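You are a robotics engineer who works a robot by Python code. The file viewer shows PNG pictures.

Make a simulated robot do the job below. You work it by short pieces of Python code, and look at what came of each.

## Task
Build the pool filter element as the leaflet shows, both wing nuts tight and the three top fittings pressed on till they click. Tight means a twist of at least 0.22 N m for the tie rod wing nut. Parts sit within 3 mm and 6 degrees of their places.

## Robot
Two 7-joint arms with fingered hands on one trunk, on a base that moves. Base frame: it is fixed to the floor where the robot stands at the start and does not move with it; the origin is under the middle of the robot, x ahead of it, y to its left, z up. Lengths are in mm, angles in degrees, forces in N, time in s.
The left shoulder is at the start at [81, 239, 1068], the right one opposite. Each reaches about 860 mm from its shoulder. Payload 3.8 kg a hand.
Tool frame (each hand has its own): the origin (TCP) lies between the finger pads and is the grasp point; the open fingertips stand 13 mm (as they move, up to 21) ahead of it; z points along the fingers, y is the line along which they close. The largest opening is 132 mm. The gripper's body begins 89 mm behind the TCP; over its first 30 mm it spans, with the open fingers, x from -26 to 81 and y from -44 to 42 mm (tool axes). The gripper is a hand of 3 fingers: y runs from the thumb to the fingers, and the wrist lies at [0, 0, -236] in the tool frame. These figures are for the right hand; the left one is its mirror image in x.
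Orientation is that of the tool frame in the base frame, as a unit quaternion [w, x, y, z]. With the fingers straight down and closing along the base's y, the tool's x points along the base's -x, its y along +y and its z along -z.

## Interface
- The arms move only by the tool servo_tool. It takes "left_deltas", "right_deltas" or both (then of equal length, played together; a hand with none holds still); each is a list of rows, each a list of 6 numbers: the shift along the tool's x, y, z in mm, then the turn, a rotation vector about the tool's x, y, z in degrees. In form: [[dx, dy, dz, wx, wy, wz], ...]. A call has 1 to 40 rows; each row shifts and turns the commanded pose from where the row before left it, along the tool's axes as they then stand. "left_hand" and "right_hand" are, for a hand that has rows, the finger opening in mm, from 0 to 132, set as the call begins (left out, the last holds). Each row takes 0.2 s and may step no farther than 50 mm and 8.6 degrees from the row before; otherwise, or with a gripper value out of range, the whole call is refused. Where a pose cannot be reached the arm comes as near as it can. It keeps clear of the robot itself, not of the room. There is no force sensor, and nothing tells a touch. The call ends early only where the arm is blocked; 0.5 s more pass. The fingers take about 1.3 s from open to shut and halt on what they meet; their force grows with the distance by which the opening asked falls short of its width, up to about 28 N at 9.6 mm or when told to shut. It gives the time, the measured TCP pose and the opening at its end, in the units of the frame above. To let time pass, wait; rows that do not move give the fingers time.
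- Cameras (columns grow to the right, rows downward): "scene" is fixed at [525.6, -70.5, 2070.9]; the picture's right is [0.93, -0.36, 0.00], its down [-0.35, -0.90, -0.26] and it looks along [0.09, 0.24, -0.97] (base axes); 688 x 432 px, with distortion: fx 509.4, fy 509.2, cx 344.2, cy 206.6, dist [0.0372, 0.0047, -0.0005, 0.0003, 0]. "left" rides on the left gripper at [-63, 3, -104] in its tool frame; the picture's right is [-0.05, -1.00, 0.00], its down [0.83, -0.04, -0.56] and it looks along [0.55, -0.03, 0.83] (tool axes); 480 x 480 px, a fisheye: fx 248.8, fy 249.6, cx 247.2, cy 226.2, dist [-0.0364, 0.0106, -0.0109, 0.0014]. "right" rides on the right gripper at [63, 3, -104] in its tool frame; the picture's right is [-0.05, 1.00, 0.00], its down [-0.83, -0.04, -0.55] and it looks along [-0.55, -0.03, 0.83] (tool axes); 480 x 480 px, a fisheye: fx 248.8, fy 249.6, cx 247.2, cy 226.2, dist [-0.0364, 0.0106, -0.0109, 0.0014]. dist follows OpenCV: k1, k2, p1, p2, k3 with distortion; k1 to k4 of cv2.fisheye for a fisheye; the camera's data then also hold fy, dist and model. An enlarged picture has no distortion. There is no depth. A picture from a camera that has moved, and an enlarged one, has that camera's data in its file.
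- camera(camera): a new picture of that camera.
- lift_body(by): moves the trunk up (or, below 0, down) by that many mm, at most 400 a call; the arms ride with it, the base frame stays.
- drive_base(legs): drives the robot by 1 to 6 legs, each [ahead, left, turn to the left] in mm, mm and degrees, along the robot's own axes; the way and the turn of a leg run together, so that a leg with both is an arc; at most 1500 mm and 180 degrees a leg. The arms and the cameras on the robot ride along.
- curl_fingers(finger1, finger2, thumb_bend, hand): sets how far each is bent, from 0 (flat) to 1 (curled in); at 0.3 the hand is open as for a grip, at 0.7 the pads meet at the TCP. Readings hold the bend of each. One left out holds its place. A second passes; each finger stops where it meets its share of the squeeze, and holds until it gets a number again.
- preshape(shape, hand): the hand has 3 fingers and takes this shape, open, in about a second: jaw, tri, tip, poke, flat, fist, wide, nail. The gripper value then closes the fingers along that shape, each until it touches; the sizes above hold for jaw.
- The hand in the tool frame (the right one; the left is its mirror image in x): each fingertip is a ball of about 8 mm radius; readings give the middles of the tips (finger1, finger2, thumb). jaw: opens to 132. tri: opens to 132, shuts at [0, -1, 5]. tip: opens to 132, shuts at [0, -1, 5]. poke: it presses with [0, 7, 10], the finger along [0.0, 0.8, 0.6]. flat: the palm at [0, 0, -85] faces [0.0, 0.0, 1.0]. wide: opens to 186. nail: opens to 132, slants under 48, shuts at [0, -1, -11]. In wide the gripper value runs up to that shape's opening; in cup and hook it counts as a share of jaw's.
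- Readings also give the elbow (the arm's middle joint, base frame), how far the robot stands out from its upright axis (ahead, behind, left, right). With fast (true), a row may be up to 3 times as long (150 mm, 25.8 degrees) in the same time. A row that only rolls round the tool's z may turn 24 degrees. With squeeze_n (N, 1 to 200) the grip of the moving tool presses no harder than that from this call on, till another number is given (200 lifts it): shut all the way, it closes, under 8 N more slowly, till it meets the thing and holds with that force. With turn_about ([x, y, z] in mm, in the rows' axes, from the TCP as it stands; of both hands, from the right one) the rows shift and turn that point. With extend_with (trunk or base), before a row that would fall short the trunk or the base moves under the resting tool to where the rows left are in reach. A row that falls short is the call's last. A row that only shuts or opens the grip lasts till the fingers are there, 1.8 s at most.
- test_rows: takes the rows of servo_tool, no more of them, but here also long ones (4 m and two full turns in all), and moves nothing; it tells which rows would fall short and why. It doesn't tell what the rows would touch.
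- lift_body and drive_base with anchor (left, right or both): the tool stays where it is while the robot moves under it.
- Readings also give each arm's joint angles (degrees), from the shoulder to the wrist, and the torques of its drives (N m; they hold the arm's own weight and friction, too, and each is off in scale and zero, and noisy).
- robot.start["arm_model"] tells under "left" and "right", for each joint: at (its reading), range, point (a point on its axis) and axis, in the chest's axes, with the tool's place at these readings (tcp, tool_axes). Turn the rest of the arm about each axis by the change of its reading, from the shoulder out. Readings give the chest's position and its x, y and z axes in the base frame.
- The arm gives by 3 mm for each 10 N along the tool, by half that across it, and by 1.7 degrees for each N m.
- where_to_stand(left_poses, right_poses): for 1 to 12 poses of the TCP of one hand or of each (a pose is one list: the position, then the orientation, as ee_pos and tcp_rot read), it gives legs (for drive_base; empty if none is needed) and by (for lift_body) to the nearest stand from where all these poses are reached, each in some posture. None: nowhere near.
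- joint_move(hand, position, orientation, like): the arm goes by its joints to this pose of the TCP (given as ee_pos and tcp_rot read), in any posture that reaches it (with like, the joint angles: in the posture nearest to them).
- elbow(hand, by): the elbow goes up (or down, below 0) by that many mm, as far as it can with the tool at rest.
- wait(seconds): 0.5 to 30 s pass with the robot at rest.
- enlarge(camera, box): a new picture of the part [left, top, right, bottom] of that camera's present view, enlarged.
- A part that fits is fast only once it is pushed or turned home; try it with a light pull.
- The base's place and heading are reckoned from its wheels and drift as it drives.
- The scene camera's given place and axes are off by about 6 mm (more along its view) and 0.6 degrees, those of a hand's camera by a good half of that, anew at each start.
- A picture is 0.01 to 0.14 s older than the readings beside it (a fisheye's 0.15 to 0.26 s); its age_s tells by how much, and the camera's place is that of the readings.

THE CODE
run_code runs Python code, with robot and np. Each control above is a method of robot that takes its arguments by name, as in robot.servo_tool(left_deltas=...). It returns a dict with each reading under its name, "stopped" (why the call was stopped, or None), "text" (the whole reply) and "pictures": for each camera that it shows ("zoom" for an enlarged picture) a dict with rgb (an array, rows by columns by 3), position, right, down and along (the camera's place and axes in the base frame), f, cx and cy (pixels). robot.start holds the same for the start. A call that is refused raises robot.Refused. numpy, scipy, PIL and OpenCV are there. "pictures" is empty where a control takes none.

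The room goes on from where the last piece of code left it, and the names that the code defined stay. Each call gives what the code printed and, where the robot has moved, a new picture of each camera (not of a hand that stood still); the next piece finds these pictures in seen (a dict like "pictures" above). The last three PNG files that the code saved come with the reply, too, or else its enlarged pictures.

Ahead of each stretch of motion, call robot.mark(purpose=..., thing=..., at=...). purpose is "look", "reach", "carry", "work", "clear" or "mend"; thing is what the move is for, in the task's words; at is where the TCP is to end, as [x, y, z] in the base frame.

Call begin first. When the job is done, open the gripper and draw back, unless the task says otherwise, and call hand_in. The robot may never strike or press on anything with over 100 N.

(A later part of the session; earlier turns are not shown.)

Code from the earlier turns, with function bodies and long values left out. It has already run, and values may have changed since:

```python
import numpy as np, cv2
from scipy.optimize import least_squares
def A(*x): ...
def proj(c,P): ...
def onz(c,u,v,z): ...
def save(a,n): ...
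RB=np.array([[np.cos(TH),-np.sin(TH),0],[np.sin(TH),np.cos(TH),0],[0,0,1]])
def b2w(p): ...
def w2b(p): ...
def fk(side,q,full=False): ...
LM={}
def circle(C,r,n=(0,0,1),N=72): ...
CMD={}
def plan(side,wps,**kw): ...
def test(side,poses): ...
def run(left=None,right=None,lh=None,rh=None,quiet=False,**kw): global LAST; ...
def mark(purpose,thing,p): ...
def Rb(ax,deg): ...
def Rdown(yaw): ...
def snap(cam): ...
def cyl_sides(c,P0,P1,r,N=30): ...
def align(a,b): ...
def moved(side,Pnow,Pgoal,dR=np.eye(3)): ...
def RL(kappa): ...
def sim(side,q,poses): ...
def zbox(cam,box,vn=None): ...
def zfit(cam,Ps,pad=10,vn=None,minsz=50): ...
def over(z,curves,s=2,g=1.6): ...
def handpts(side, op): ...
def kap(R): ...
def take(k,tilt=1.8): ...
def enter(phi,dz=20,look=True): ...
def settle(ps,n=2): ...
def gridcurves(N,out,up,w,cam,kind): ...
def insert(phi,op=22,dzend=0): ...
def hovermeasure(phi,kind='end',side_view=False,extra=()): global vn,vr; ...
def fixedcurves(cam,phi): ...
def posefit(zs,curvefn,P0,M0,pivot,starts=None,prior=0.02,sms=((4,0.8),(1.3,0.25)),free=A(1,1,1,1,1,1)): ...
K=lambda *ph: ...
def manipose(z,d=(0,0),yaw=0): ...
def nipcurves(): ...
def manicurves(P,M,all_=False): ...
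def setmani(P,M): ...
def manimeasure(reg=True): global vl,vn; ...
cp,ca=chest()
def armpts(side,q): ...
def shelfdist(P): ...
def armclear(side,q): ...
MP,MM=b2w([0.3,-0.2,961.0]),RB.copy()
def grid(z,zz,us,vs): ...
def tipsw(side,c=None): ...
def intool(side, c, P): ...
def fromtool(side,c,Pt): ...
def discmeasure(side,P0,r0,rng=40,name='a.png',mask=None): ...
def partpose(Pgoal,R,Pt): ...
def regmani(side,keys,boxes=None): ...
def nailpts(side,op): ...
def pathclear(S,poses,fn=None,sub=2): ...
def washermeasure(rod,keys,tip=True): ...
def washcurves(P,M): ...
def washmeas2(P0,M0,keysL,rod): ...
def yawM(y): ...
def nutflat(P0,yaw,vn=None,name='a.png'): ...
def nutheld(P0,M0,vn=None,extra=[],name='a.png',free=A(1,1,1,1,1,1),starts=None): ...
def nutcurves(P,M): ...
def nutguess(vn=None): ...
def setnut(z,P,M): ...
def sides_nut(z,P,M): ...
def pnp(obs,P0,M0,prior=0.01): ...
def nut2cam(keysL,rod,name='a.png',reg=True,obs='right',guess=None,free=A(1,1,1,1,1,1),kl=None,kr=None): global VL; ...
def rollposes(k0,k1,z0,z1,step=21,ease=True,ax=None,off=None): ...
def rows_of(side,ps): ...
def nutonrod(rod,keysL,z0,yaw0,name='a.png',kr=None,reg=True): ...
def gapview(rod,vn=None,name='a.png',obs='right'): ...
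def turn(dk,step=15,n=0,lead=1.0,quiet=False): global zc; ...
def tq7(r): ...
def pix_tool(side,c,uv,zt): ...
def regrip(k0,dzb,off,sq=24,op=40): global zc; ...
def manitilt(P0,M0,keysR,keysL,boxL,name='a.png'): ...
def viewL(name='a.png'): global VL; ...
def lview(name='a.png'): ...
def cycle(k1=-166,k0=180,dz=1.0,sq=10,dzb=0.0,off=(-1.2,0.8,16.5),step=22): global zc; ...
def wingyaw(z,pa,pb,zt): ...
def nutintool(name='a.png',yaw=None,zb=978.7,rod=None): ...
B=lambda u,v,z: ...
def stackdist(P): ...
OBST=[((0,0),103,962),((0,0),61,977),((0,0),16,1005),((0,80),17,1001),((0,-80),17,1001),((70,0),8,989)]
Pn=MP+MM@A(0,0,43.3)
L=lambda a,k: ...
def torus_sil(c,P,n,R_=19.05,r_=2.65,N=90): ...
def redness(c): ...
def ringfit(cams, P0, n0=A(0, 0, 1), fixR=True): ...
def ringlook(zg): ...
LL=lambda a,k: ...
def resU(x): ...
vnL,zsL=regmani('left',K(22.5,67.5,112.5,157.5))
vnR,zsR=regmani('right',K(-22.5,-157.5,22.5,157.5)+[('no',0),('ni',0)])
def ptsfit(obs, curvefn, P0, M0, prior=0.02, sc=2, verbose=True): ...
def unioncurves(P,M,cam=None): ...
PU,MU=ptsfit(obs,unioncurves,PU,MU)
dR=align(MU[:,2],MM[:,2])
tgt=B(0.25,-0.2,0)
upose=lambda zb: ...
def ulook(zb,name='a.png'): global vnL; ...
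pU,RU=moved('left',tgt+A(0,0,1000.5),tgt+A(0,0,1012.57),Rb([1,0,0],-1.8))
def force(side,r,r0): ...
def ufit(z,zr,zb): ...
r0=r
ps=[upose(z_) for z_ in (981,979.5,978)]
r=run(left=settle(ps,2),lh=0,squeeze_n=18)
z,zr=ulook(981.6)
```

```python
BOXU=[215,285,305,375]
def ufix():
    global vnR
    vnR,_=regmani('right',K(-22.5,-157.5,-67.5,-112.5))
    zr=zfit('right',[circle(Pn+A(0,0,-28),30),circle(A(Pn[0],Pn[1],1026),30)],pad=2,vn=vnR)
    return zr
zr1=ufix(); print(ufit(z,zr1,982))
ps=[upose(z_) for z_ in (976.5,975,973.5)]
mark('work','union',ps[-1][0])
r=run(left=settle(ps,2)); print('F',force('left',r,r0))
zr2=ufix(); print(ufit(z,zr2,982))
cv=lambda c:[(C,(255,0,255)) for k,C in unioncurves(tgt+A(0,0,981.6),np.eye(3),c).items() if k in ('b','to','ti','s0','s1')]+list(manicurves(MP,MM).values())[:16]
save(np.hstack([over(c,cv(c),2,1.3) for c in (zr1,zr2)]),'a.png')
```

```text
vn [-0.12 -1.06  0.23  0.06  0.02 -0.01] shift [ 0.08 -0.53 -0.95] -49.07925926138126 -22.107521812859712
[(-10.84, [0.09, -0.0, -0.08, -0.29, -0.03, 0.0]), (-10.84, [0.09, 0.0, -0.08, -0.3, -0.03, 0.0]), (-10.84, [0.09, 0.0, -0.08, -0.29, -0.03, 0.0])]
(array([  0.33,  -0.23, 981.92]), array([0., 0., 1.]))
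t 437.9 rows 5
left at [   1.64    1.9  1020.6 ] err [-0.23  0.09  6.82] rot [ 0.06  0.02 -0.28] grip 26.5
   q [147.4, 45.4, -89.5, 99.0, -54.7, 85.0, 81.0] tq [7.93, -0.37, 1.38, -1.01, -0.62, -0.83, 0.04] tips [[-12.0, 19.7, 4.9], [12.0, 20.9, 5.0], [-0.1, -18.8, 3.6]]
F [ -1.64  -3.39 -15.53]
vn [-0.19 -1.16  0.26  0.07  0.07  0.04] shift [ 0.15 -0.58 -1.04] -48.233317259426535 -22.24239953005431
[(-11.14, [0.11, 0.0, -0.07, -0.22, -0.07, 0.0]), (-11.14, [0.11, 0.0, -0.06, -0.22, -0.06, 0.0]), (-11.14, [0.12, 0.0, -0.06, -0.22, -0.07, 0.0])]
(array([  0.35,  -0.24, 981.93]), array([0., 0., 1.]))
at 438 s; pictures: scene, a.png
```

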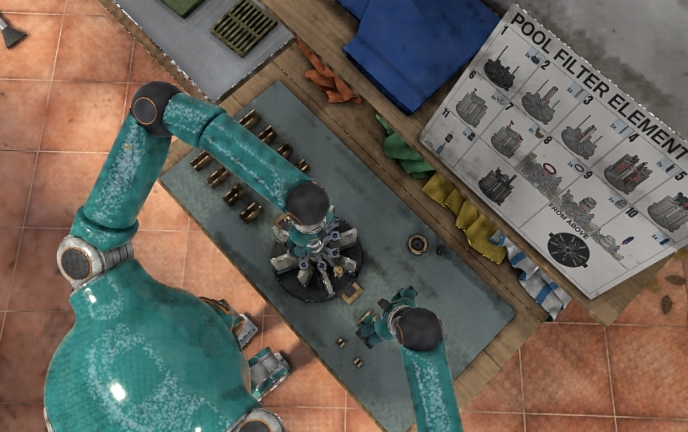

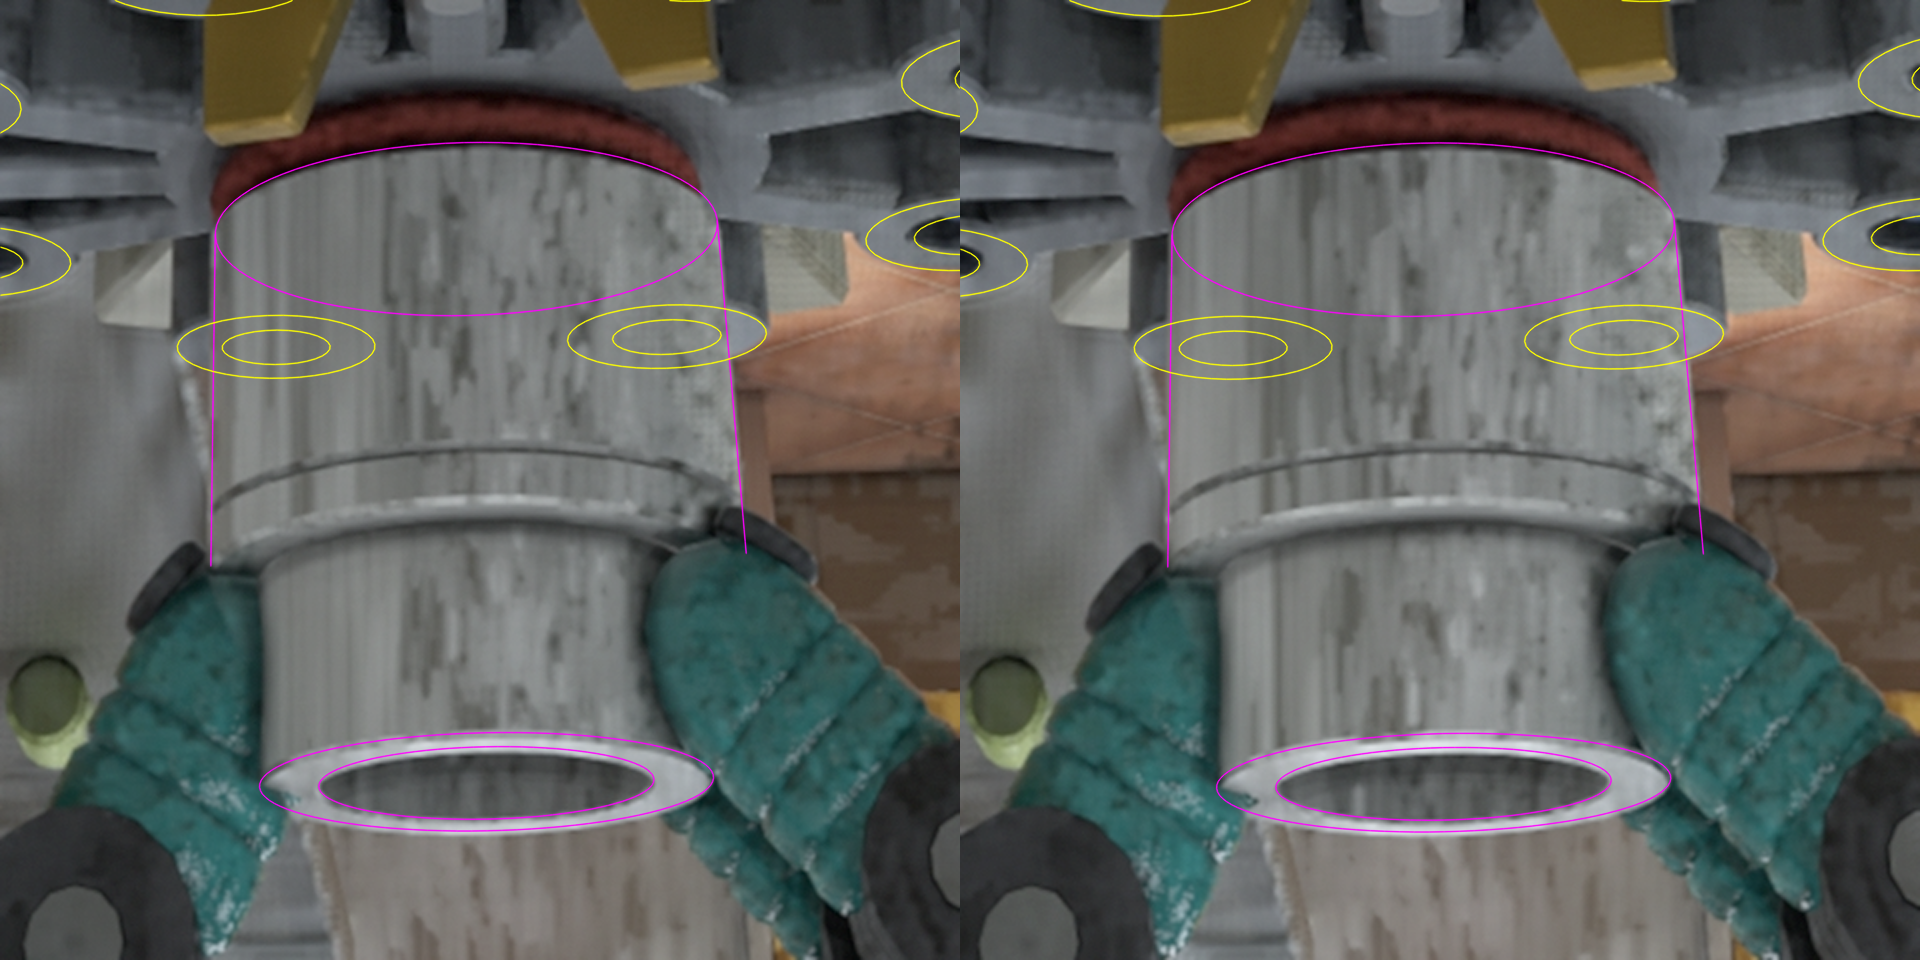

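```python
ps=[upose(z_) for z_ in (978,981.5,983.6)]
mark('work','union',ps[-1][0])
r=run(left=settle(ps,2)); print('F',force('left',r,r0))
zr3=ufix(); print(ufit(z,zr3,982))
save(np.hstack([over(c,cv(c),2,1.3) for c in (zr2,zr3)]),'a.png')
```

```text
t 439.0 rows 5
left at [   1.77    1.96 1021.  ] err [-0.1   0.15 -2.88] rot [ 0.16  0.08 -0.12] grip 26.2
   q [147.6, 45.3, -89.4, 99.1, -54.7, 85.2, 81.2] tq [15.33, 4.83, 5.95, -3.39, -0.27, -0.03, -0.01] tips [[-12.0, 19.7, 4.9], [12.0, 20.9, 5.0], [-0.1, -18.8, 3.6]]
F [-2.85  2.11  6.  ]
vn [ 0.62 -0.91  0.61  0.12  0.04 -0.14] shift [-0.64 -0.11 -1.08] -48.152486818407496 -24.287900169321993
[(-11.05, [0.08, 0.0, 0.04, -0.29, 0.01, 0.0]), (-11.05, [0.08, 0.0, 0.04, -0.29, 0.01, 0.0]), (-11.05, [0.08, 0.0, 0.04, -0.3, 0.01, 0.0])]
(array([  0.32,  -0.23, 982.04]), array([0., 0., 1.]))
at 439 s; pictures: scene, a.png
```

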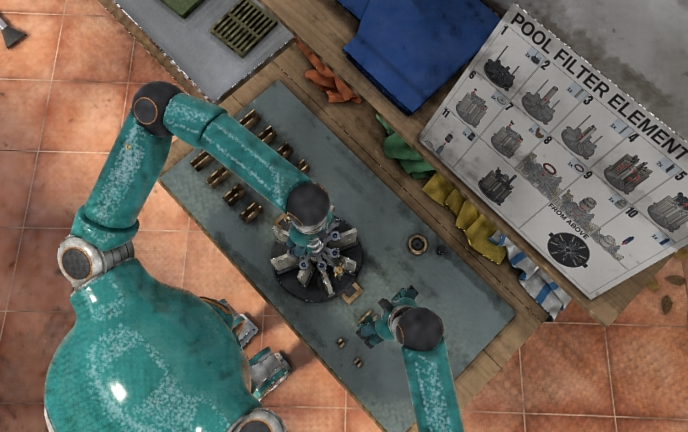

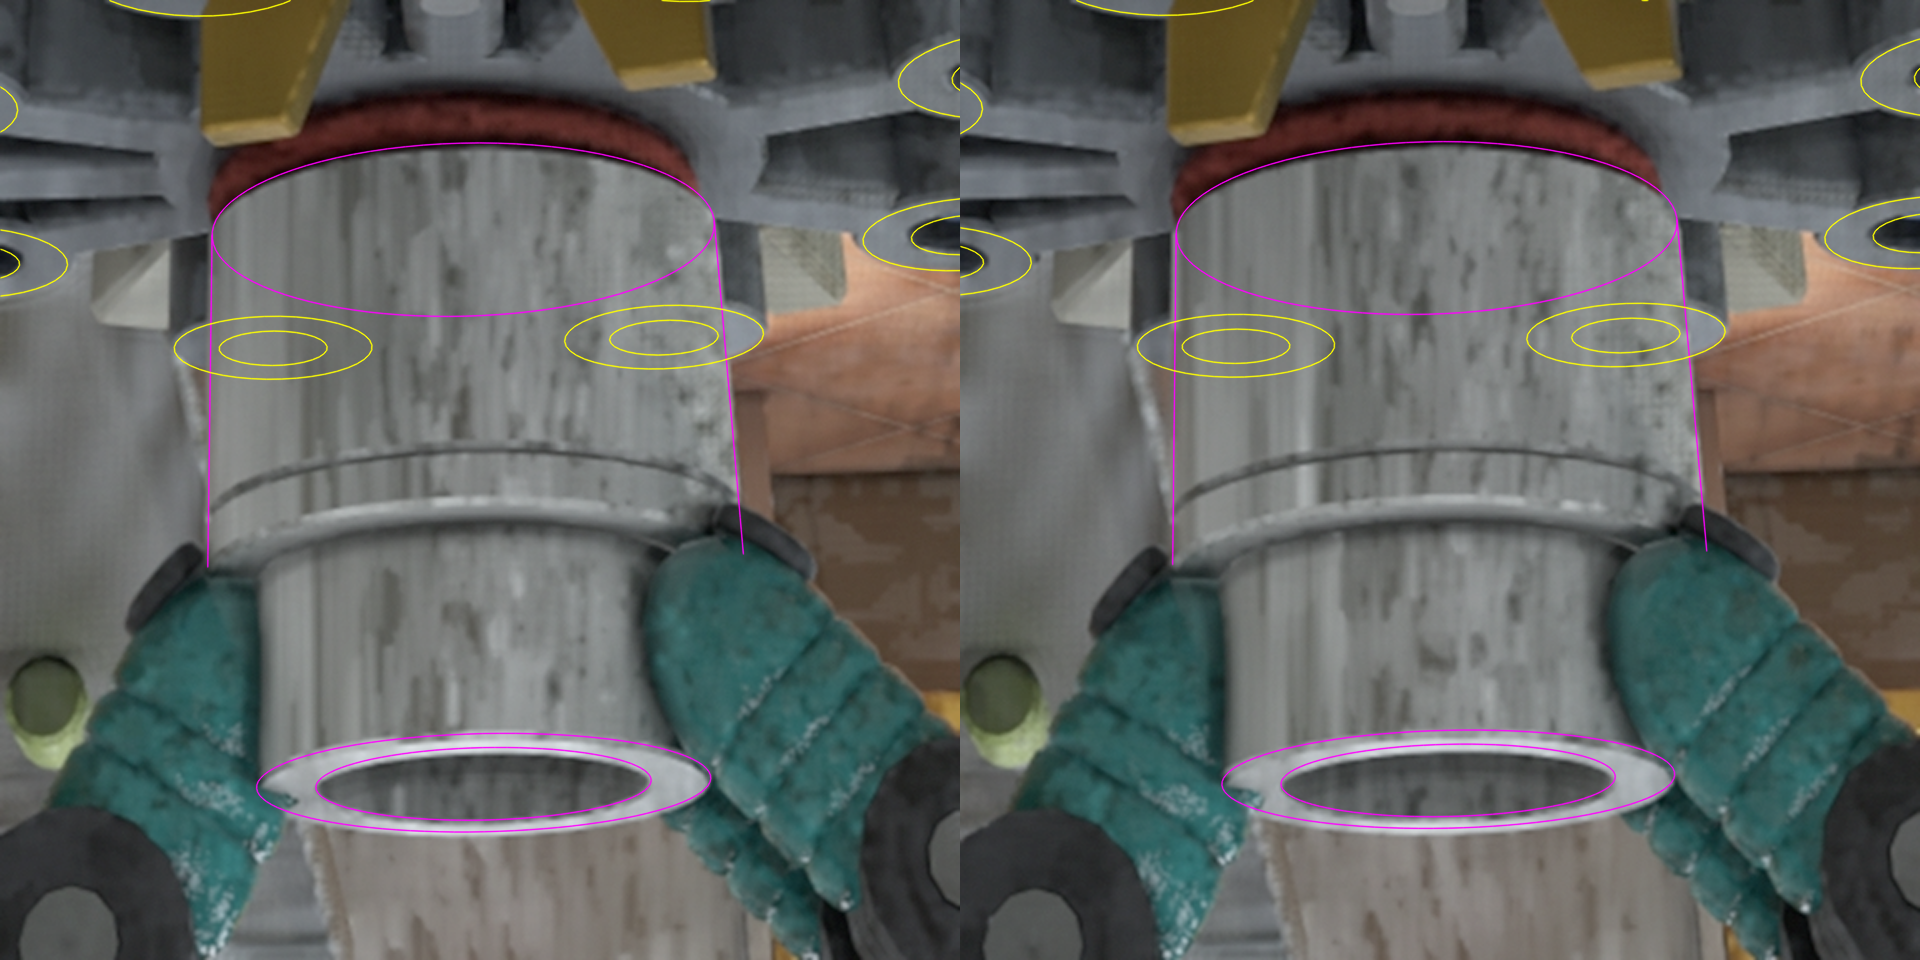

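```python
OBST+=[((0,0),22,1008),((0,0),18,1024)]
Pb=LM['blue']
p,R=upose(980.8)
psL=[(p,R),(p,R),(p+A(0,0,10),R)]
sv=CMD['left']; CMD['left']=psL[-1]
RparkL=Rb([1,0,0],-18)@RL(90)
psL+=plan('left',[(p+A(0,0,40),R),(B(45,100,1055),Rb([1,0,0],-8)@RL(90)),(B(80,178,1005),RparkL)],vmax=34); CMD['left']=sv
Rg=Rdown(-135)
Ph=A(Pb[0],Pb[1],893)
psR=plan('right',[(B(-8,-300,950),Rb([1,0,0],5)@Rdown(-120)),(Ph,Rg)],vmax=34)
print(len(psL),len(psR),pathclear(handpts('left',54),psL))
qs,em=sim('right',A(r['right_joint angles']),psR+plan('right',[(A(Pb[0],Pb[1],850),Rg)])[-1:]); print(em,qs.round()[[0,len(qs)//2,-2,-1]])
qs,em=sim('left',A(r['left_joint angles']),psL); print(em,qs.round()[-1])
test('left',psL); test('right',psR)
```

```text
12 8 [(8, 191), (8, 191), (10, 191), (17, 188), (26, 176), (30, 165), (41, 154), (38, 144), (34, 139), (47, 129), (62, 123), (71, 120)]
0.014328371444979584 [[ 106.   94.  -55.  121.  119.  -88. -119.]
 [ 101.  104.  -60.  124.  112.  -88. -102.]
 [  96.  106.  -65.  127.  103.  -83.  -90.]
 [  91.  105.  -68.  128.   98.  -77.  -89.]]
0.007902100611431729 [133.  79. -88. 105. -57.  78.  52.]
left 12 every row is in reach | left fingertips at the last pose, as now bent (base frame): [[531.0, 346.0, 996.0], [538.0, 325.0, 1003.0], [571.0, 351.0, 1002.0]]
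right 8 every row is in reach | right fingertips at the last pose, as now bent (base frame): [[621.0, -163.0, 904.0], [632.0, -142.0, 904.0], [687.0, -178.0, 905.0]]
at 439 s; pictures: scene
```

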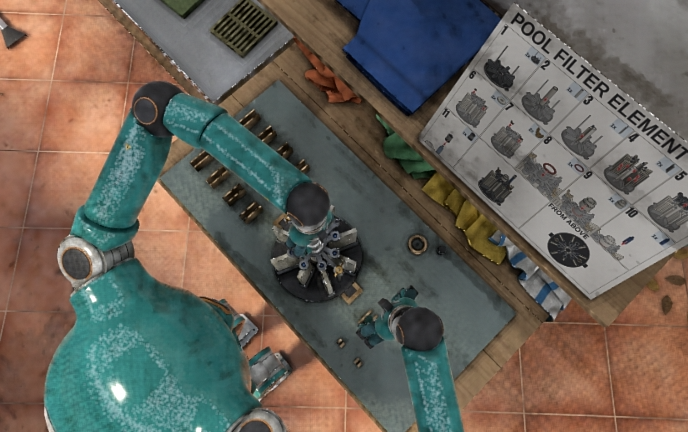

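```python
mark('clear','union',psL[-1][0])
psL[0]=psL[1]=upose(982.5)
r=run(left=psL[:2],lh=54,squeeze_n=26,quiet=True)
mark('reach','bleed tube',Ph)
r=robot.preshape(shape='jaw',hand='right'); LAST=r
a=psL[2:]; n=max(len(a),len(psR))+3
r=run(left=a+[a[-1]]*(n-len(a)),right=psR+[psR[-1]]*(n-len(psR)),lh=54,rh=34)
snap('right'); z=zfit('right',[circle(A(Pb[0],Pb[1],810),14),circle(Pb,14)],pad=3); z3=zbox('right',[140,130,360,350])
save(np.hstack([over(z,[circle(Pb,3.5),circle(A(Pb[0],Pb[1],810.6),7.5)],2,1.5),over(z3,[],2,1.5)]),'a.png')
snap('left'); Pv=MP+MM@A(70,0,15.5)
zl=zfit('left',[circle(Pv+A(0,0,-10),15),circle(Pv+A(0,0,25),15)],pad=2); save(over(zl,[circle(Pv,8),circle(Pv+A(0,0,12),3.5)],2,1.5),'b.png')
```

```text
t 443.6 rows 13
left at [  81.04  178.71 1005.2 ] err [1.04 0.71 0.2 ] rot [ 0.29 -0.36 -0.59] grip 53.2
   q [132.3, 79.1, -86.7, 104.6, -57.7, 78.5, 52.2] tq [13.14, 1.35, 6.02, -1.93, 0.08, -0.19, 0.03] tips [[-11.8, 35.2, 5.6], [12.6, 34.0, 5.2], [0.3, -36.4, 4.0]]
right at [ -14.46 -333.53  893.7 ] err [ 0.48 -0.02  0.7 ] rot [ 0.16 -0.2   0.24] grip 34.9
   q [93.4, 106.4, -62.9, 126.9, 103.4, -82.8, -90.0] tq [6.58, 3.47, 7.67, -1.21, -0.06, -0.03, -0.25] tips [[12.5, 23.1, 5.2], [-11.8, 25.2, 4.4], [0.0, -25.9, 4.2]]
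at 444 s; pictures: scene, right, left, a.png, b.png
```

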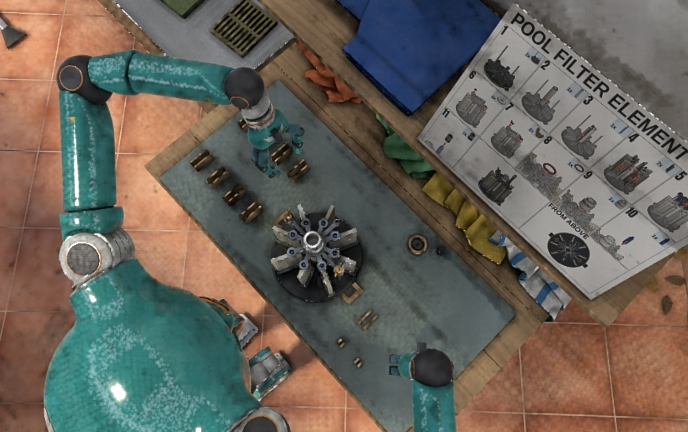

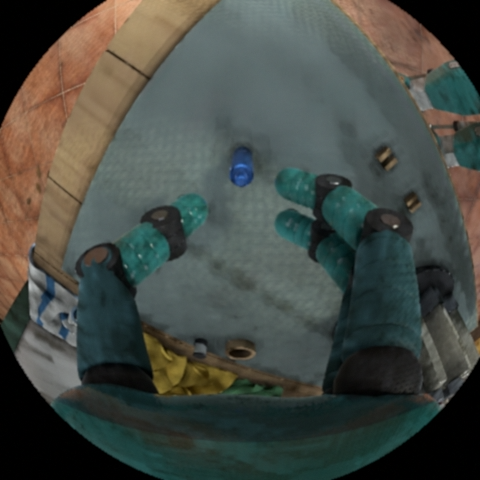

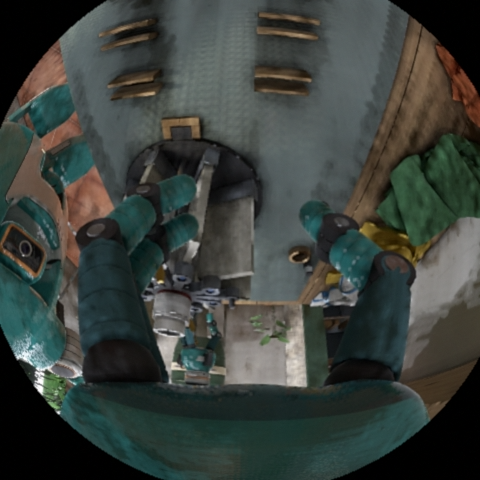

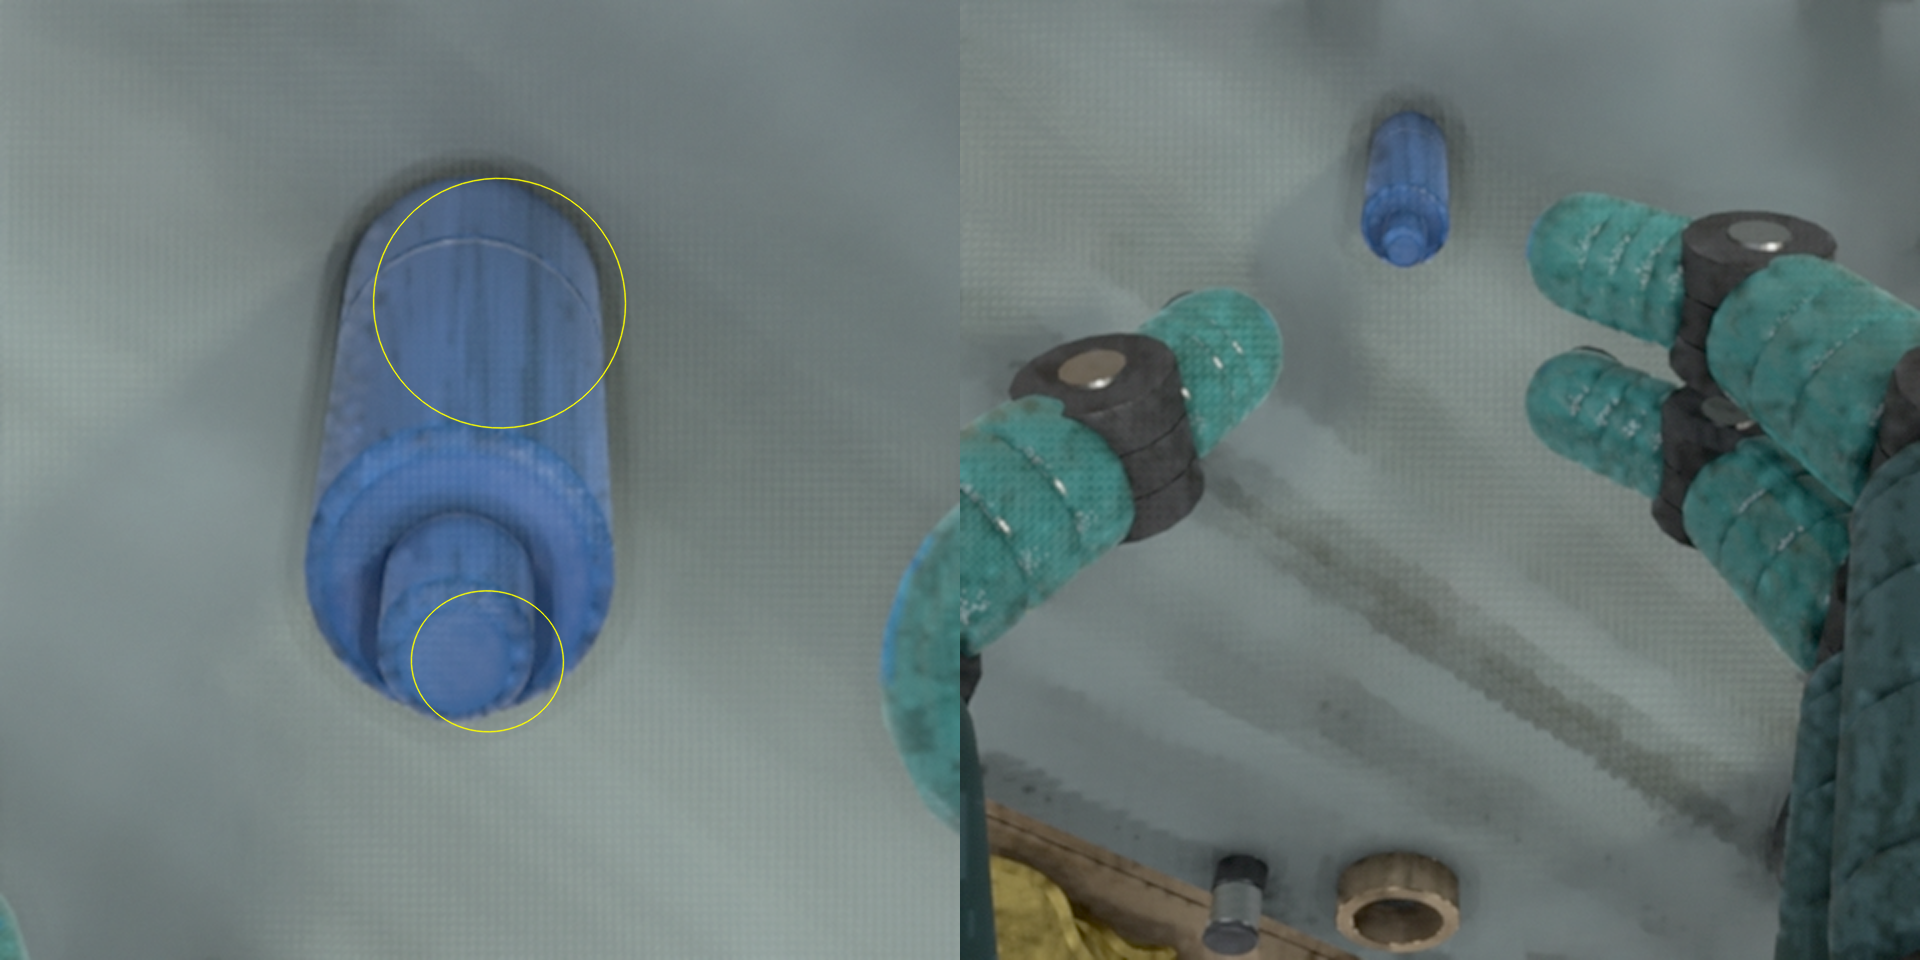

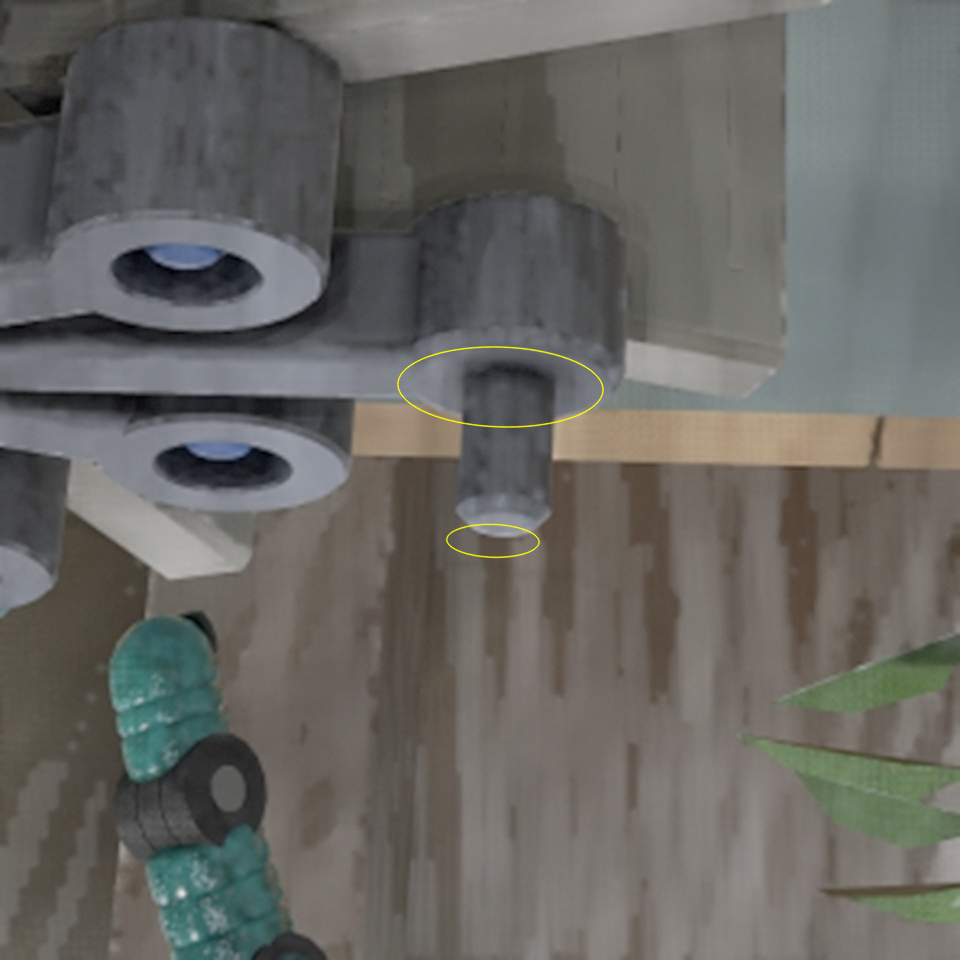

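```python
obsT={'b':[(470,178),(400,200),(360,245),(540,195),(585,245)],'seam':[(470,240),(380,272),(570,285)],
's':[(460,424),(345,475),(307,570),(612,570),(575,475),(350,670),(570,670)],'pb':[(457,513),(385,565),(530,565)],'pt':[(457,578),(380,645),(535,645),(457,717)]}
def resT(x):
    c=b2w(A(x[0],x[1],0)); rb,rp,zm,zs_,zpb,zt=x[2:8]; out=[]
    for k,(rr_,zz) in {'b':(rb,810.6),'seam':(rb,zm),'s':(rb,zs_),'pb':(rp,zpb),'pt':(rp,zt)}.items():
        for u,v in obsT[k]:
            P=onz(z,u/2,v/2,zz); out.append(np.hypot(*(P-c)[:2])-rr_)
    return np.r_[out,0.3*(zt-860.4)]
s=least_squares(resT,A(-15,-333.5,7.5,3.5,822,850,851,860)); print(s.x.round(2),np.abs(s.fun).max().round(2))
Tb=b2w(A(s.x[0],s.x[1],810.6)); print(intool('right',z,Tb))
```

```text
[ -14.02 -334.63    7.46    3.56  822.6   851.51  852.68  860.37] 0.13
[ 0.96 -1.6  83.28]
at 444 s; pictures: none, as the robot has not moved
```

```python
Rg=CMD['right'][1]
Tb2=Tb-RB@A(0.3,0,0)
g=partpose(A(Tb2[0],Tb2[1],842.5),Rg,A(0.3,2.3,0))
ps=plan('right',[(g[0]+A(0,0,30),Rg),g],vmax=16)
mark('reach','bleed tube',g[0])
r=run(right=settle(ps,3),rh=24)
def tubecurves(P,M,cam=None):
    up=M[:,2]; C={}
    C['b']=circle(P,7.5,up,60); C['m']=circle(P+up*12,7.5,up,60); C['s']=circle(P+up*40.9,7.5,up,60); C['pb']=circle(P+up*42.1,3.55,up,40); C['pt']=circle(P+up*49.8,3.55,up,40)
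    if cam is not None:
        C['s0'],C['s1']=cyl_sides(cam,P,P+up*40.9,7.5)
    return C
snap('right'); z=zbox('right',[195,155,295,255])
save(over(z,[(C,(255,0,255)) for C in tubecurves(Tb2,np.eye(3),z).values()],2,1.4),'a.png')
print(intool('right',z,Tb2))
```

```text
t 445.3 rows 8
right at [ -11.77 -334.63  842.9 ] err [0.71 1.42 0.4 ] rot [ 0.16 -0.2   0.24] grip 25.1
   q [87.6, 104.2, -66.1, 127.0, 97.0, -76.1, -89.2] tq [5.45, 4.96, 7.39, -1.2, -0.1, -0.03, -0.19] tips [[12.3, 19.4, 5.6], [-12.2, 20.0, 5.2], [0.1, -21.1, 4.8]]
[ 1.14  1.07 31.85]
at 445 s; pictures: scene, right, a.png
```

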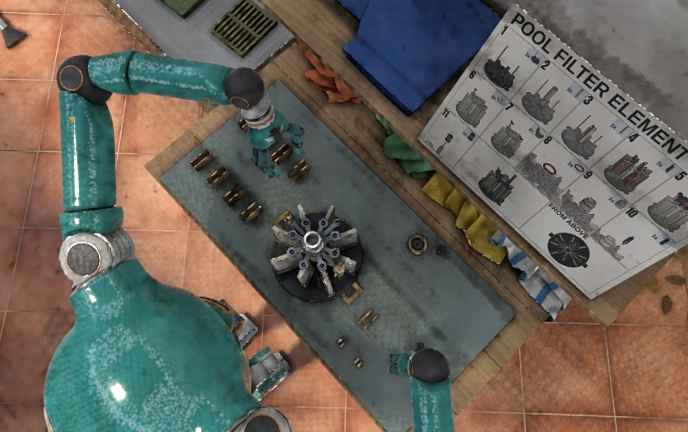

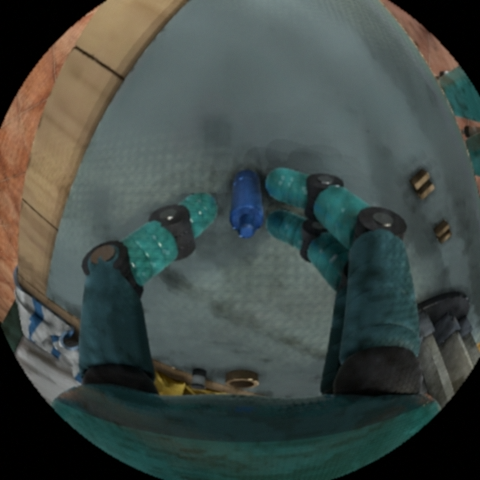

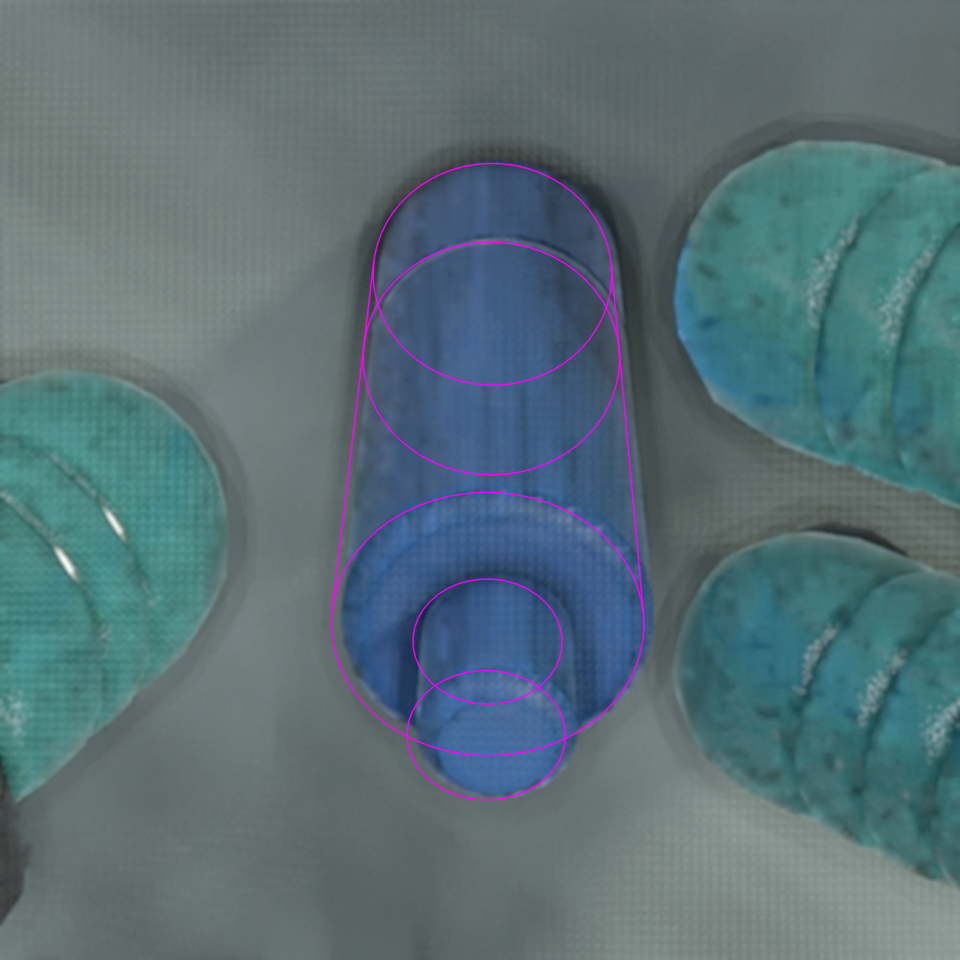

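```python
p,R=CMD['right']; p=p+R@A(1.0,-0.7,0)
mark('reach','bleed tube',p)
r=run(right=[(p,R)]*6,rh=0,squeeze_n=6)
snap('right'); z=zbox('right',[195,155,295,255])
save(over(z,[(C,(255,0,255)) for C in tubecurves(fromtool('right',z,(0.1,2.3,31.85)),np.eye(3),z).values()],2,1.4),'a.png')
```

```text
t 446.8 rows 6
right at [ -12.54 -335.72  842.5 ] err [0.15 1.53 0.  ] rot [ 0.16 -0.2   0.24] grip 6.4
   q [87.5, 104.3, -66.1, 127.0, 97.0, -76.0, -89.3] tq [5.74, 4.94, 7.56, -0.78, 0.01, -0.07, -0.22] tips [[11.9, 12.6, 5.7], [-11.9, 9.6, 4.7], [-0.1, -11.7, 4.8]]
at 447 s; pictures: scene, right, a.png
```

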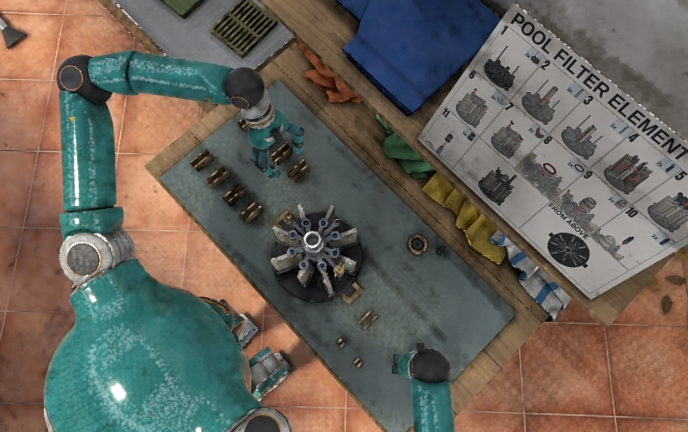

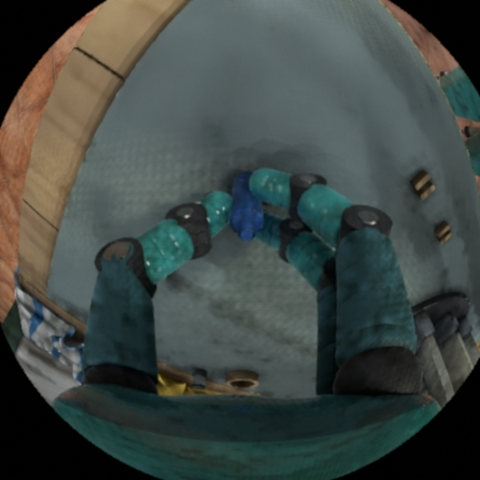

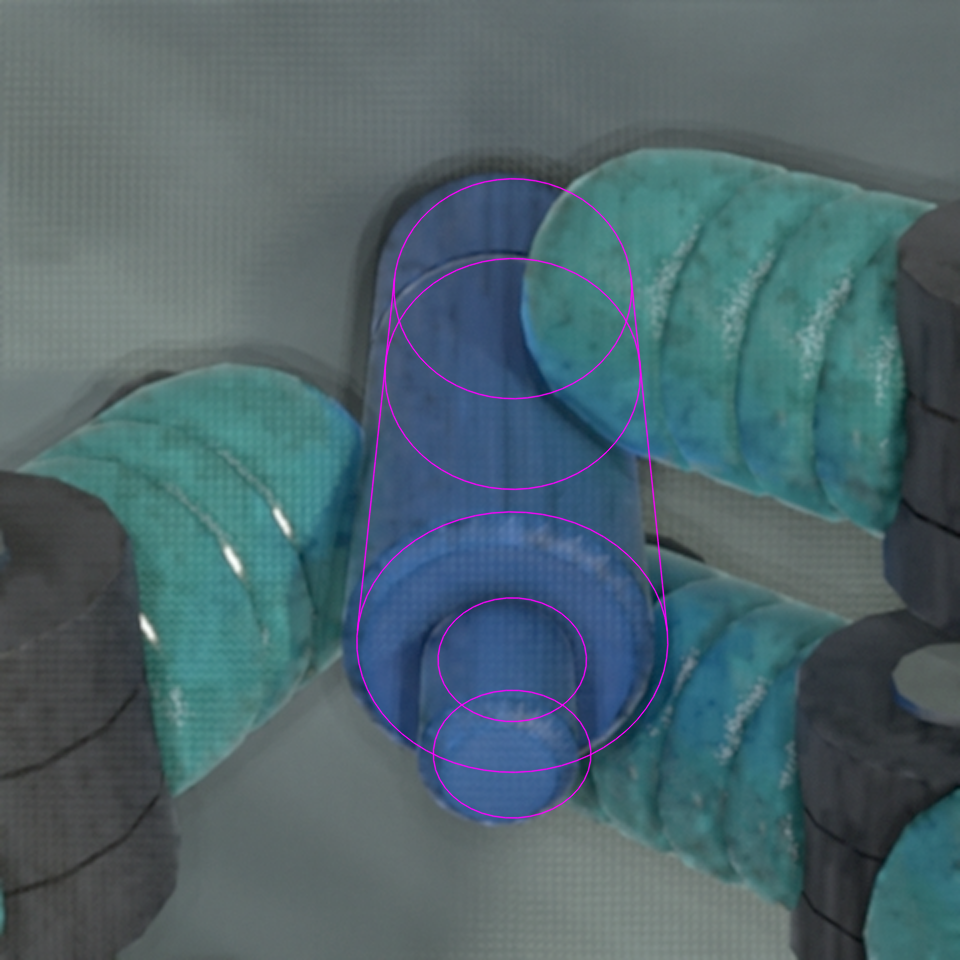

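```python
p,R=CMD['right']; PtT=A(0.2,1.5,31.9)
Rv=Rdown(180); Pv=MP+MM@A(70,0,15.5); print(w2b(Pv))
goal=partpose(Pv+A(0,0,18.5),Rv,PtT)
ps=[(p+A(0,0,5),R),(p+A(0,0,18),R)]
sv=CMD['right']; CMD['right']=ps[-1]
ps+=plan('right',[(B(5,-305,930),Rdown(-142)),(B(62,-150,1050),Rdown(-168)),(goal[0]+A(0,0,16)+RB@A(0,-14,0),Rv),goal],vmax=38); CMD['right']=sv
S=np.vstack([handpts('right',8),[[0,1.5,z_,7.5] for z_ in (-15,0,12,24.4)]])
qs,em=sim('right',A(r['right_joint angles']),ps); print(len(ps),em,qs[-1].round(),qs[:,1].round(),np.min([armclear('right',q) for q in qs],0),pathclear(S,ps))
t=test('right',ps)
if t['stopped'] is None and 'every row' in t['text']:
    mark('carry','bleed tube',goal[0])
    r=run(right=settle(ps,3))
```

```text
[ 70.3  -0.2 976.5]
15 0.09268805776791779 [ 128.   44.  -65.   90.  106. -105.  -12.] [105. 105. 104. 102.  97.  91.  85.  79.  73.  67.  61.  55.  49.  46.  44.] [174.  55. 124.] [(186, 244), (189, 238), (182, 226), (165, 203), (144, 184), (119, 168), (96, 154), (82, 142), (71, 130), (64, 120), (49, 116), (47, 113), (33, 111), (16, 110), (6, 110)]
right 15 every row is in reach | right fingertips at the last pose, as now bent (base frame): [[593.0, 182.0, 1023.0], [617.0, 188.0, 1023.0], [614.0, 164.0, 1024.0]]
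t 450.9 rows 18
right at [  70.33   -0.18 1026.5 ] err [-0.17  1.52 -0.4 ] rot [-0.02 -0.11 -0.03] grip 6.5
   q [131.8, 45.5, -71.5, 90.1, 109.6, -100.3, -13.3] tq [11.97, 2.85, 8.06, -1.91, 0.04, -0.06, -0.25] tips [[11.7, 12.4, 3.8], [-12.7, 8.4, 4.8], [-0.4, -11.2, 4.7]]
at 451 s; pictures: scene, right
```

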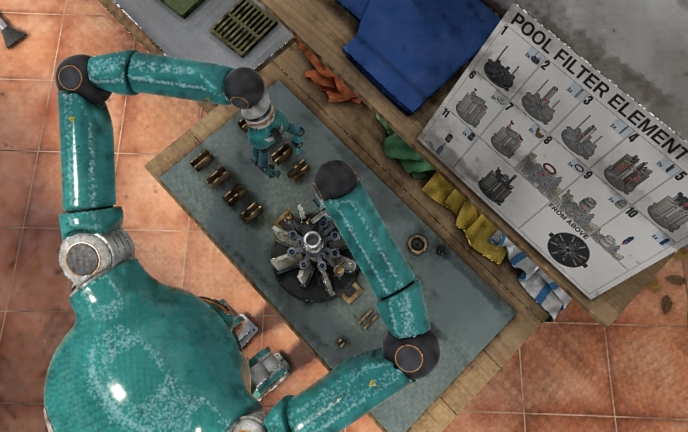

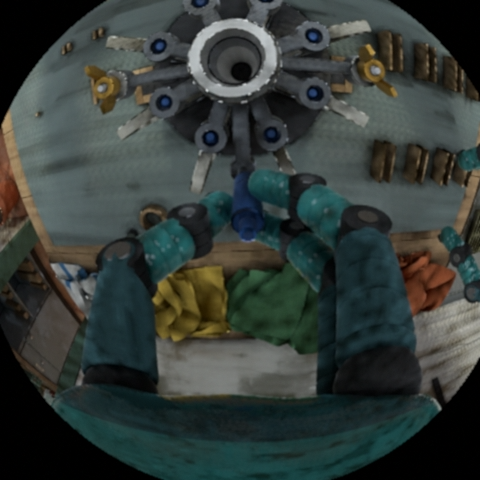

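```python
def ventcurves(P): return [circle(P,8.2),circle(P+A(0,0,10.7),3.55),circle(P+A(0,0,12),2.3)]
def tlook(Pg,Mg=np.eye(3),name='a.png',draw=True):
    global vnR,vnL
    vnR,_=regmani('right',K(22.5,-22.5,67.5,-67.5)); vnL,_=regmani('left',K(22.5,-22.5,67.5))
    z=zbox('right',[195,150,295,250],vn=vnR); zl=zfit('left',[circle(Pv+A(0,0,-6),15),circle(Pg+A(0,0,54),15)],pad=2,vn=vnL)
    save(np.hstack([over(c,ventcurves(Pv)+([(C,(255,0,255)) for C in tubecurves(Pg,Mg,c).values()] if draw else []),2,1.9 if c is z else 1.5) for c in (z,zl)]),name); return z,zl
z,zl=tlook(Pv+A(0,0,18.5))
```

```text
vn [0.51 0.55 0.59 0.02 0.03 0.02] shift [ 0.81  0.47 -0.18] -16.737999581521045 -12.654965026139903
vn [-1.06 -0.03 -0.22 -0.02  0.01  0.01] shift [-1.07  0.15  0.12] -51.84946113281346 -36.485898013870724
at 451 s; pictures: a.png
```

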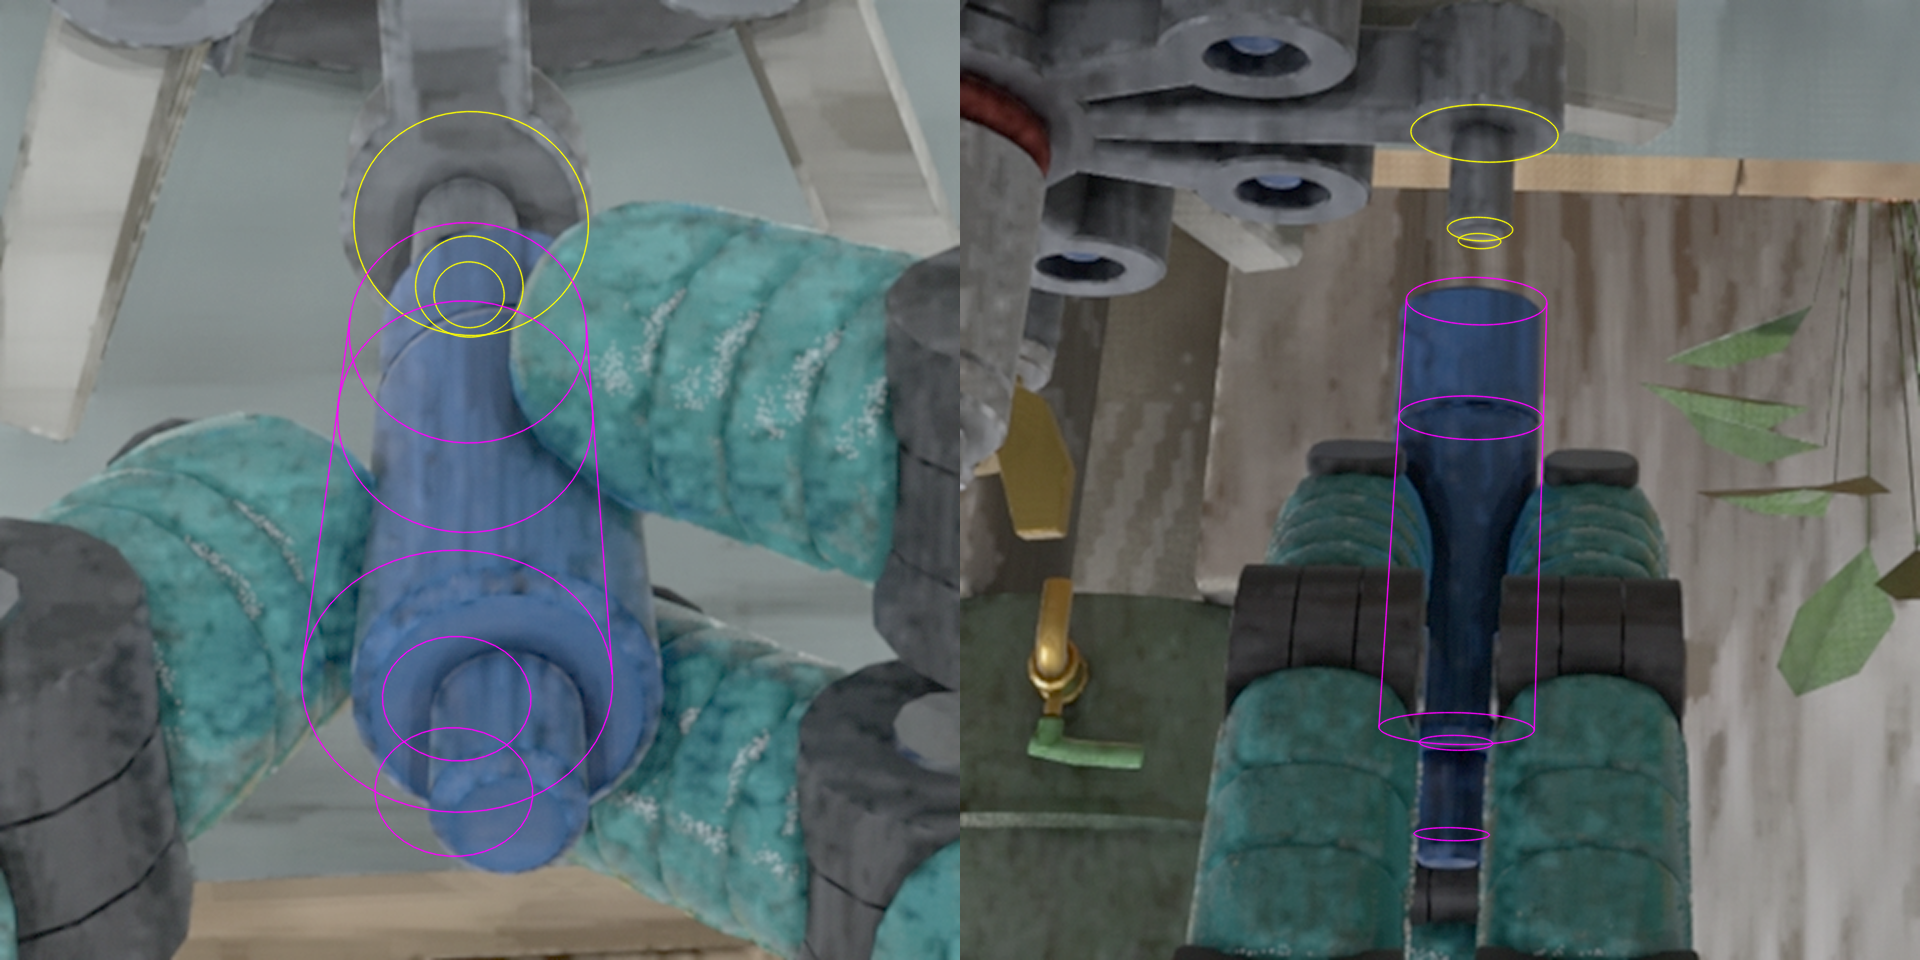

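```python
PT=Pv+A(0,0,19.5); MT=np.eye(3)
Cc=tubecurves(PT,MT,zl); kl,kr=('s0','s1') if proj(zl,Cc['s0'])[0,0]<proj(zl,Cc['s1'])[0,0] else ('s1','s0')
obs=[(z,'b',[(510,228),(430,255),(395,300),(560,240)]),(z,'m',[(500,309),(420,340),(385,380)]),(z,'s',[(505,567),(400,605),(352,700),(662,700),(620,610),(620,785)]),(z,'pt',[(510,745),(430,810),(590,810),(510,872)]),
(zl,'b',[(510,287),(460,295),(560,297)]),(zl,'m',[(510,404)]),(zl,kl,[(441,320),(438,430)]),(zl,kr,[(582,320),(578,440)])]
PT,MT=ptsfit(obs,tubecurves,PT+RB@A(-0.6,2.5,0),MT)
print(w2b(PT),RB.T@MT[:,2],intool('right',z,PT))
save(np.hstack([over(c,[(C,(255,0,255)) for C in tubecurves(PT,MT,c).values()],2,1.9 if c is z else 1.5) for c in (z,zl)]),'a.png')
```

```text
res [-1  1  1  0  0  1 -2  2  3  2  4  5  4 -2  1 -1  4  1  2  3 -3  0  4 -2 -2]
[ 70.12   2.27 996.9 ] [0. 0. 1.] [ 0.86  2.   29.77]
at 451 s; pictures: a.png
```

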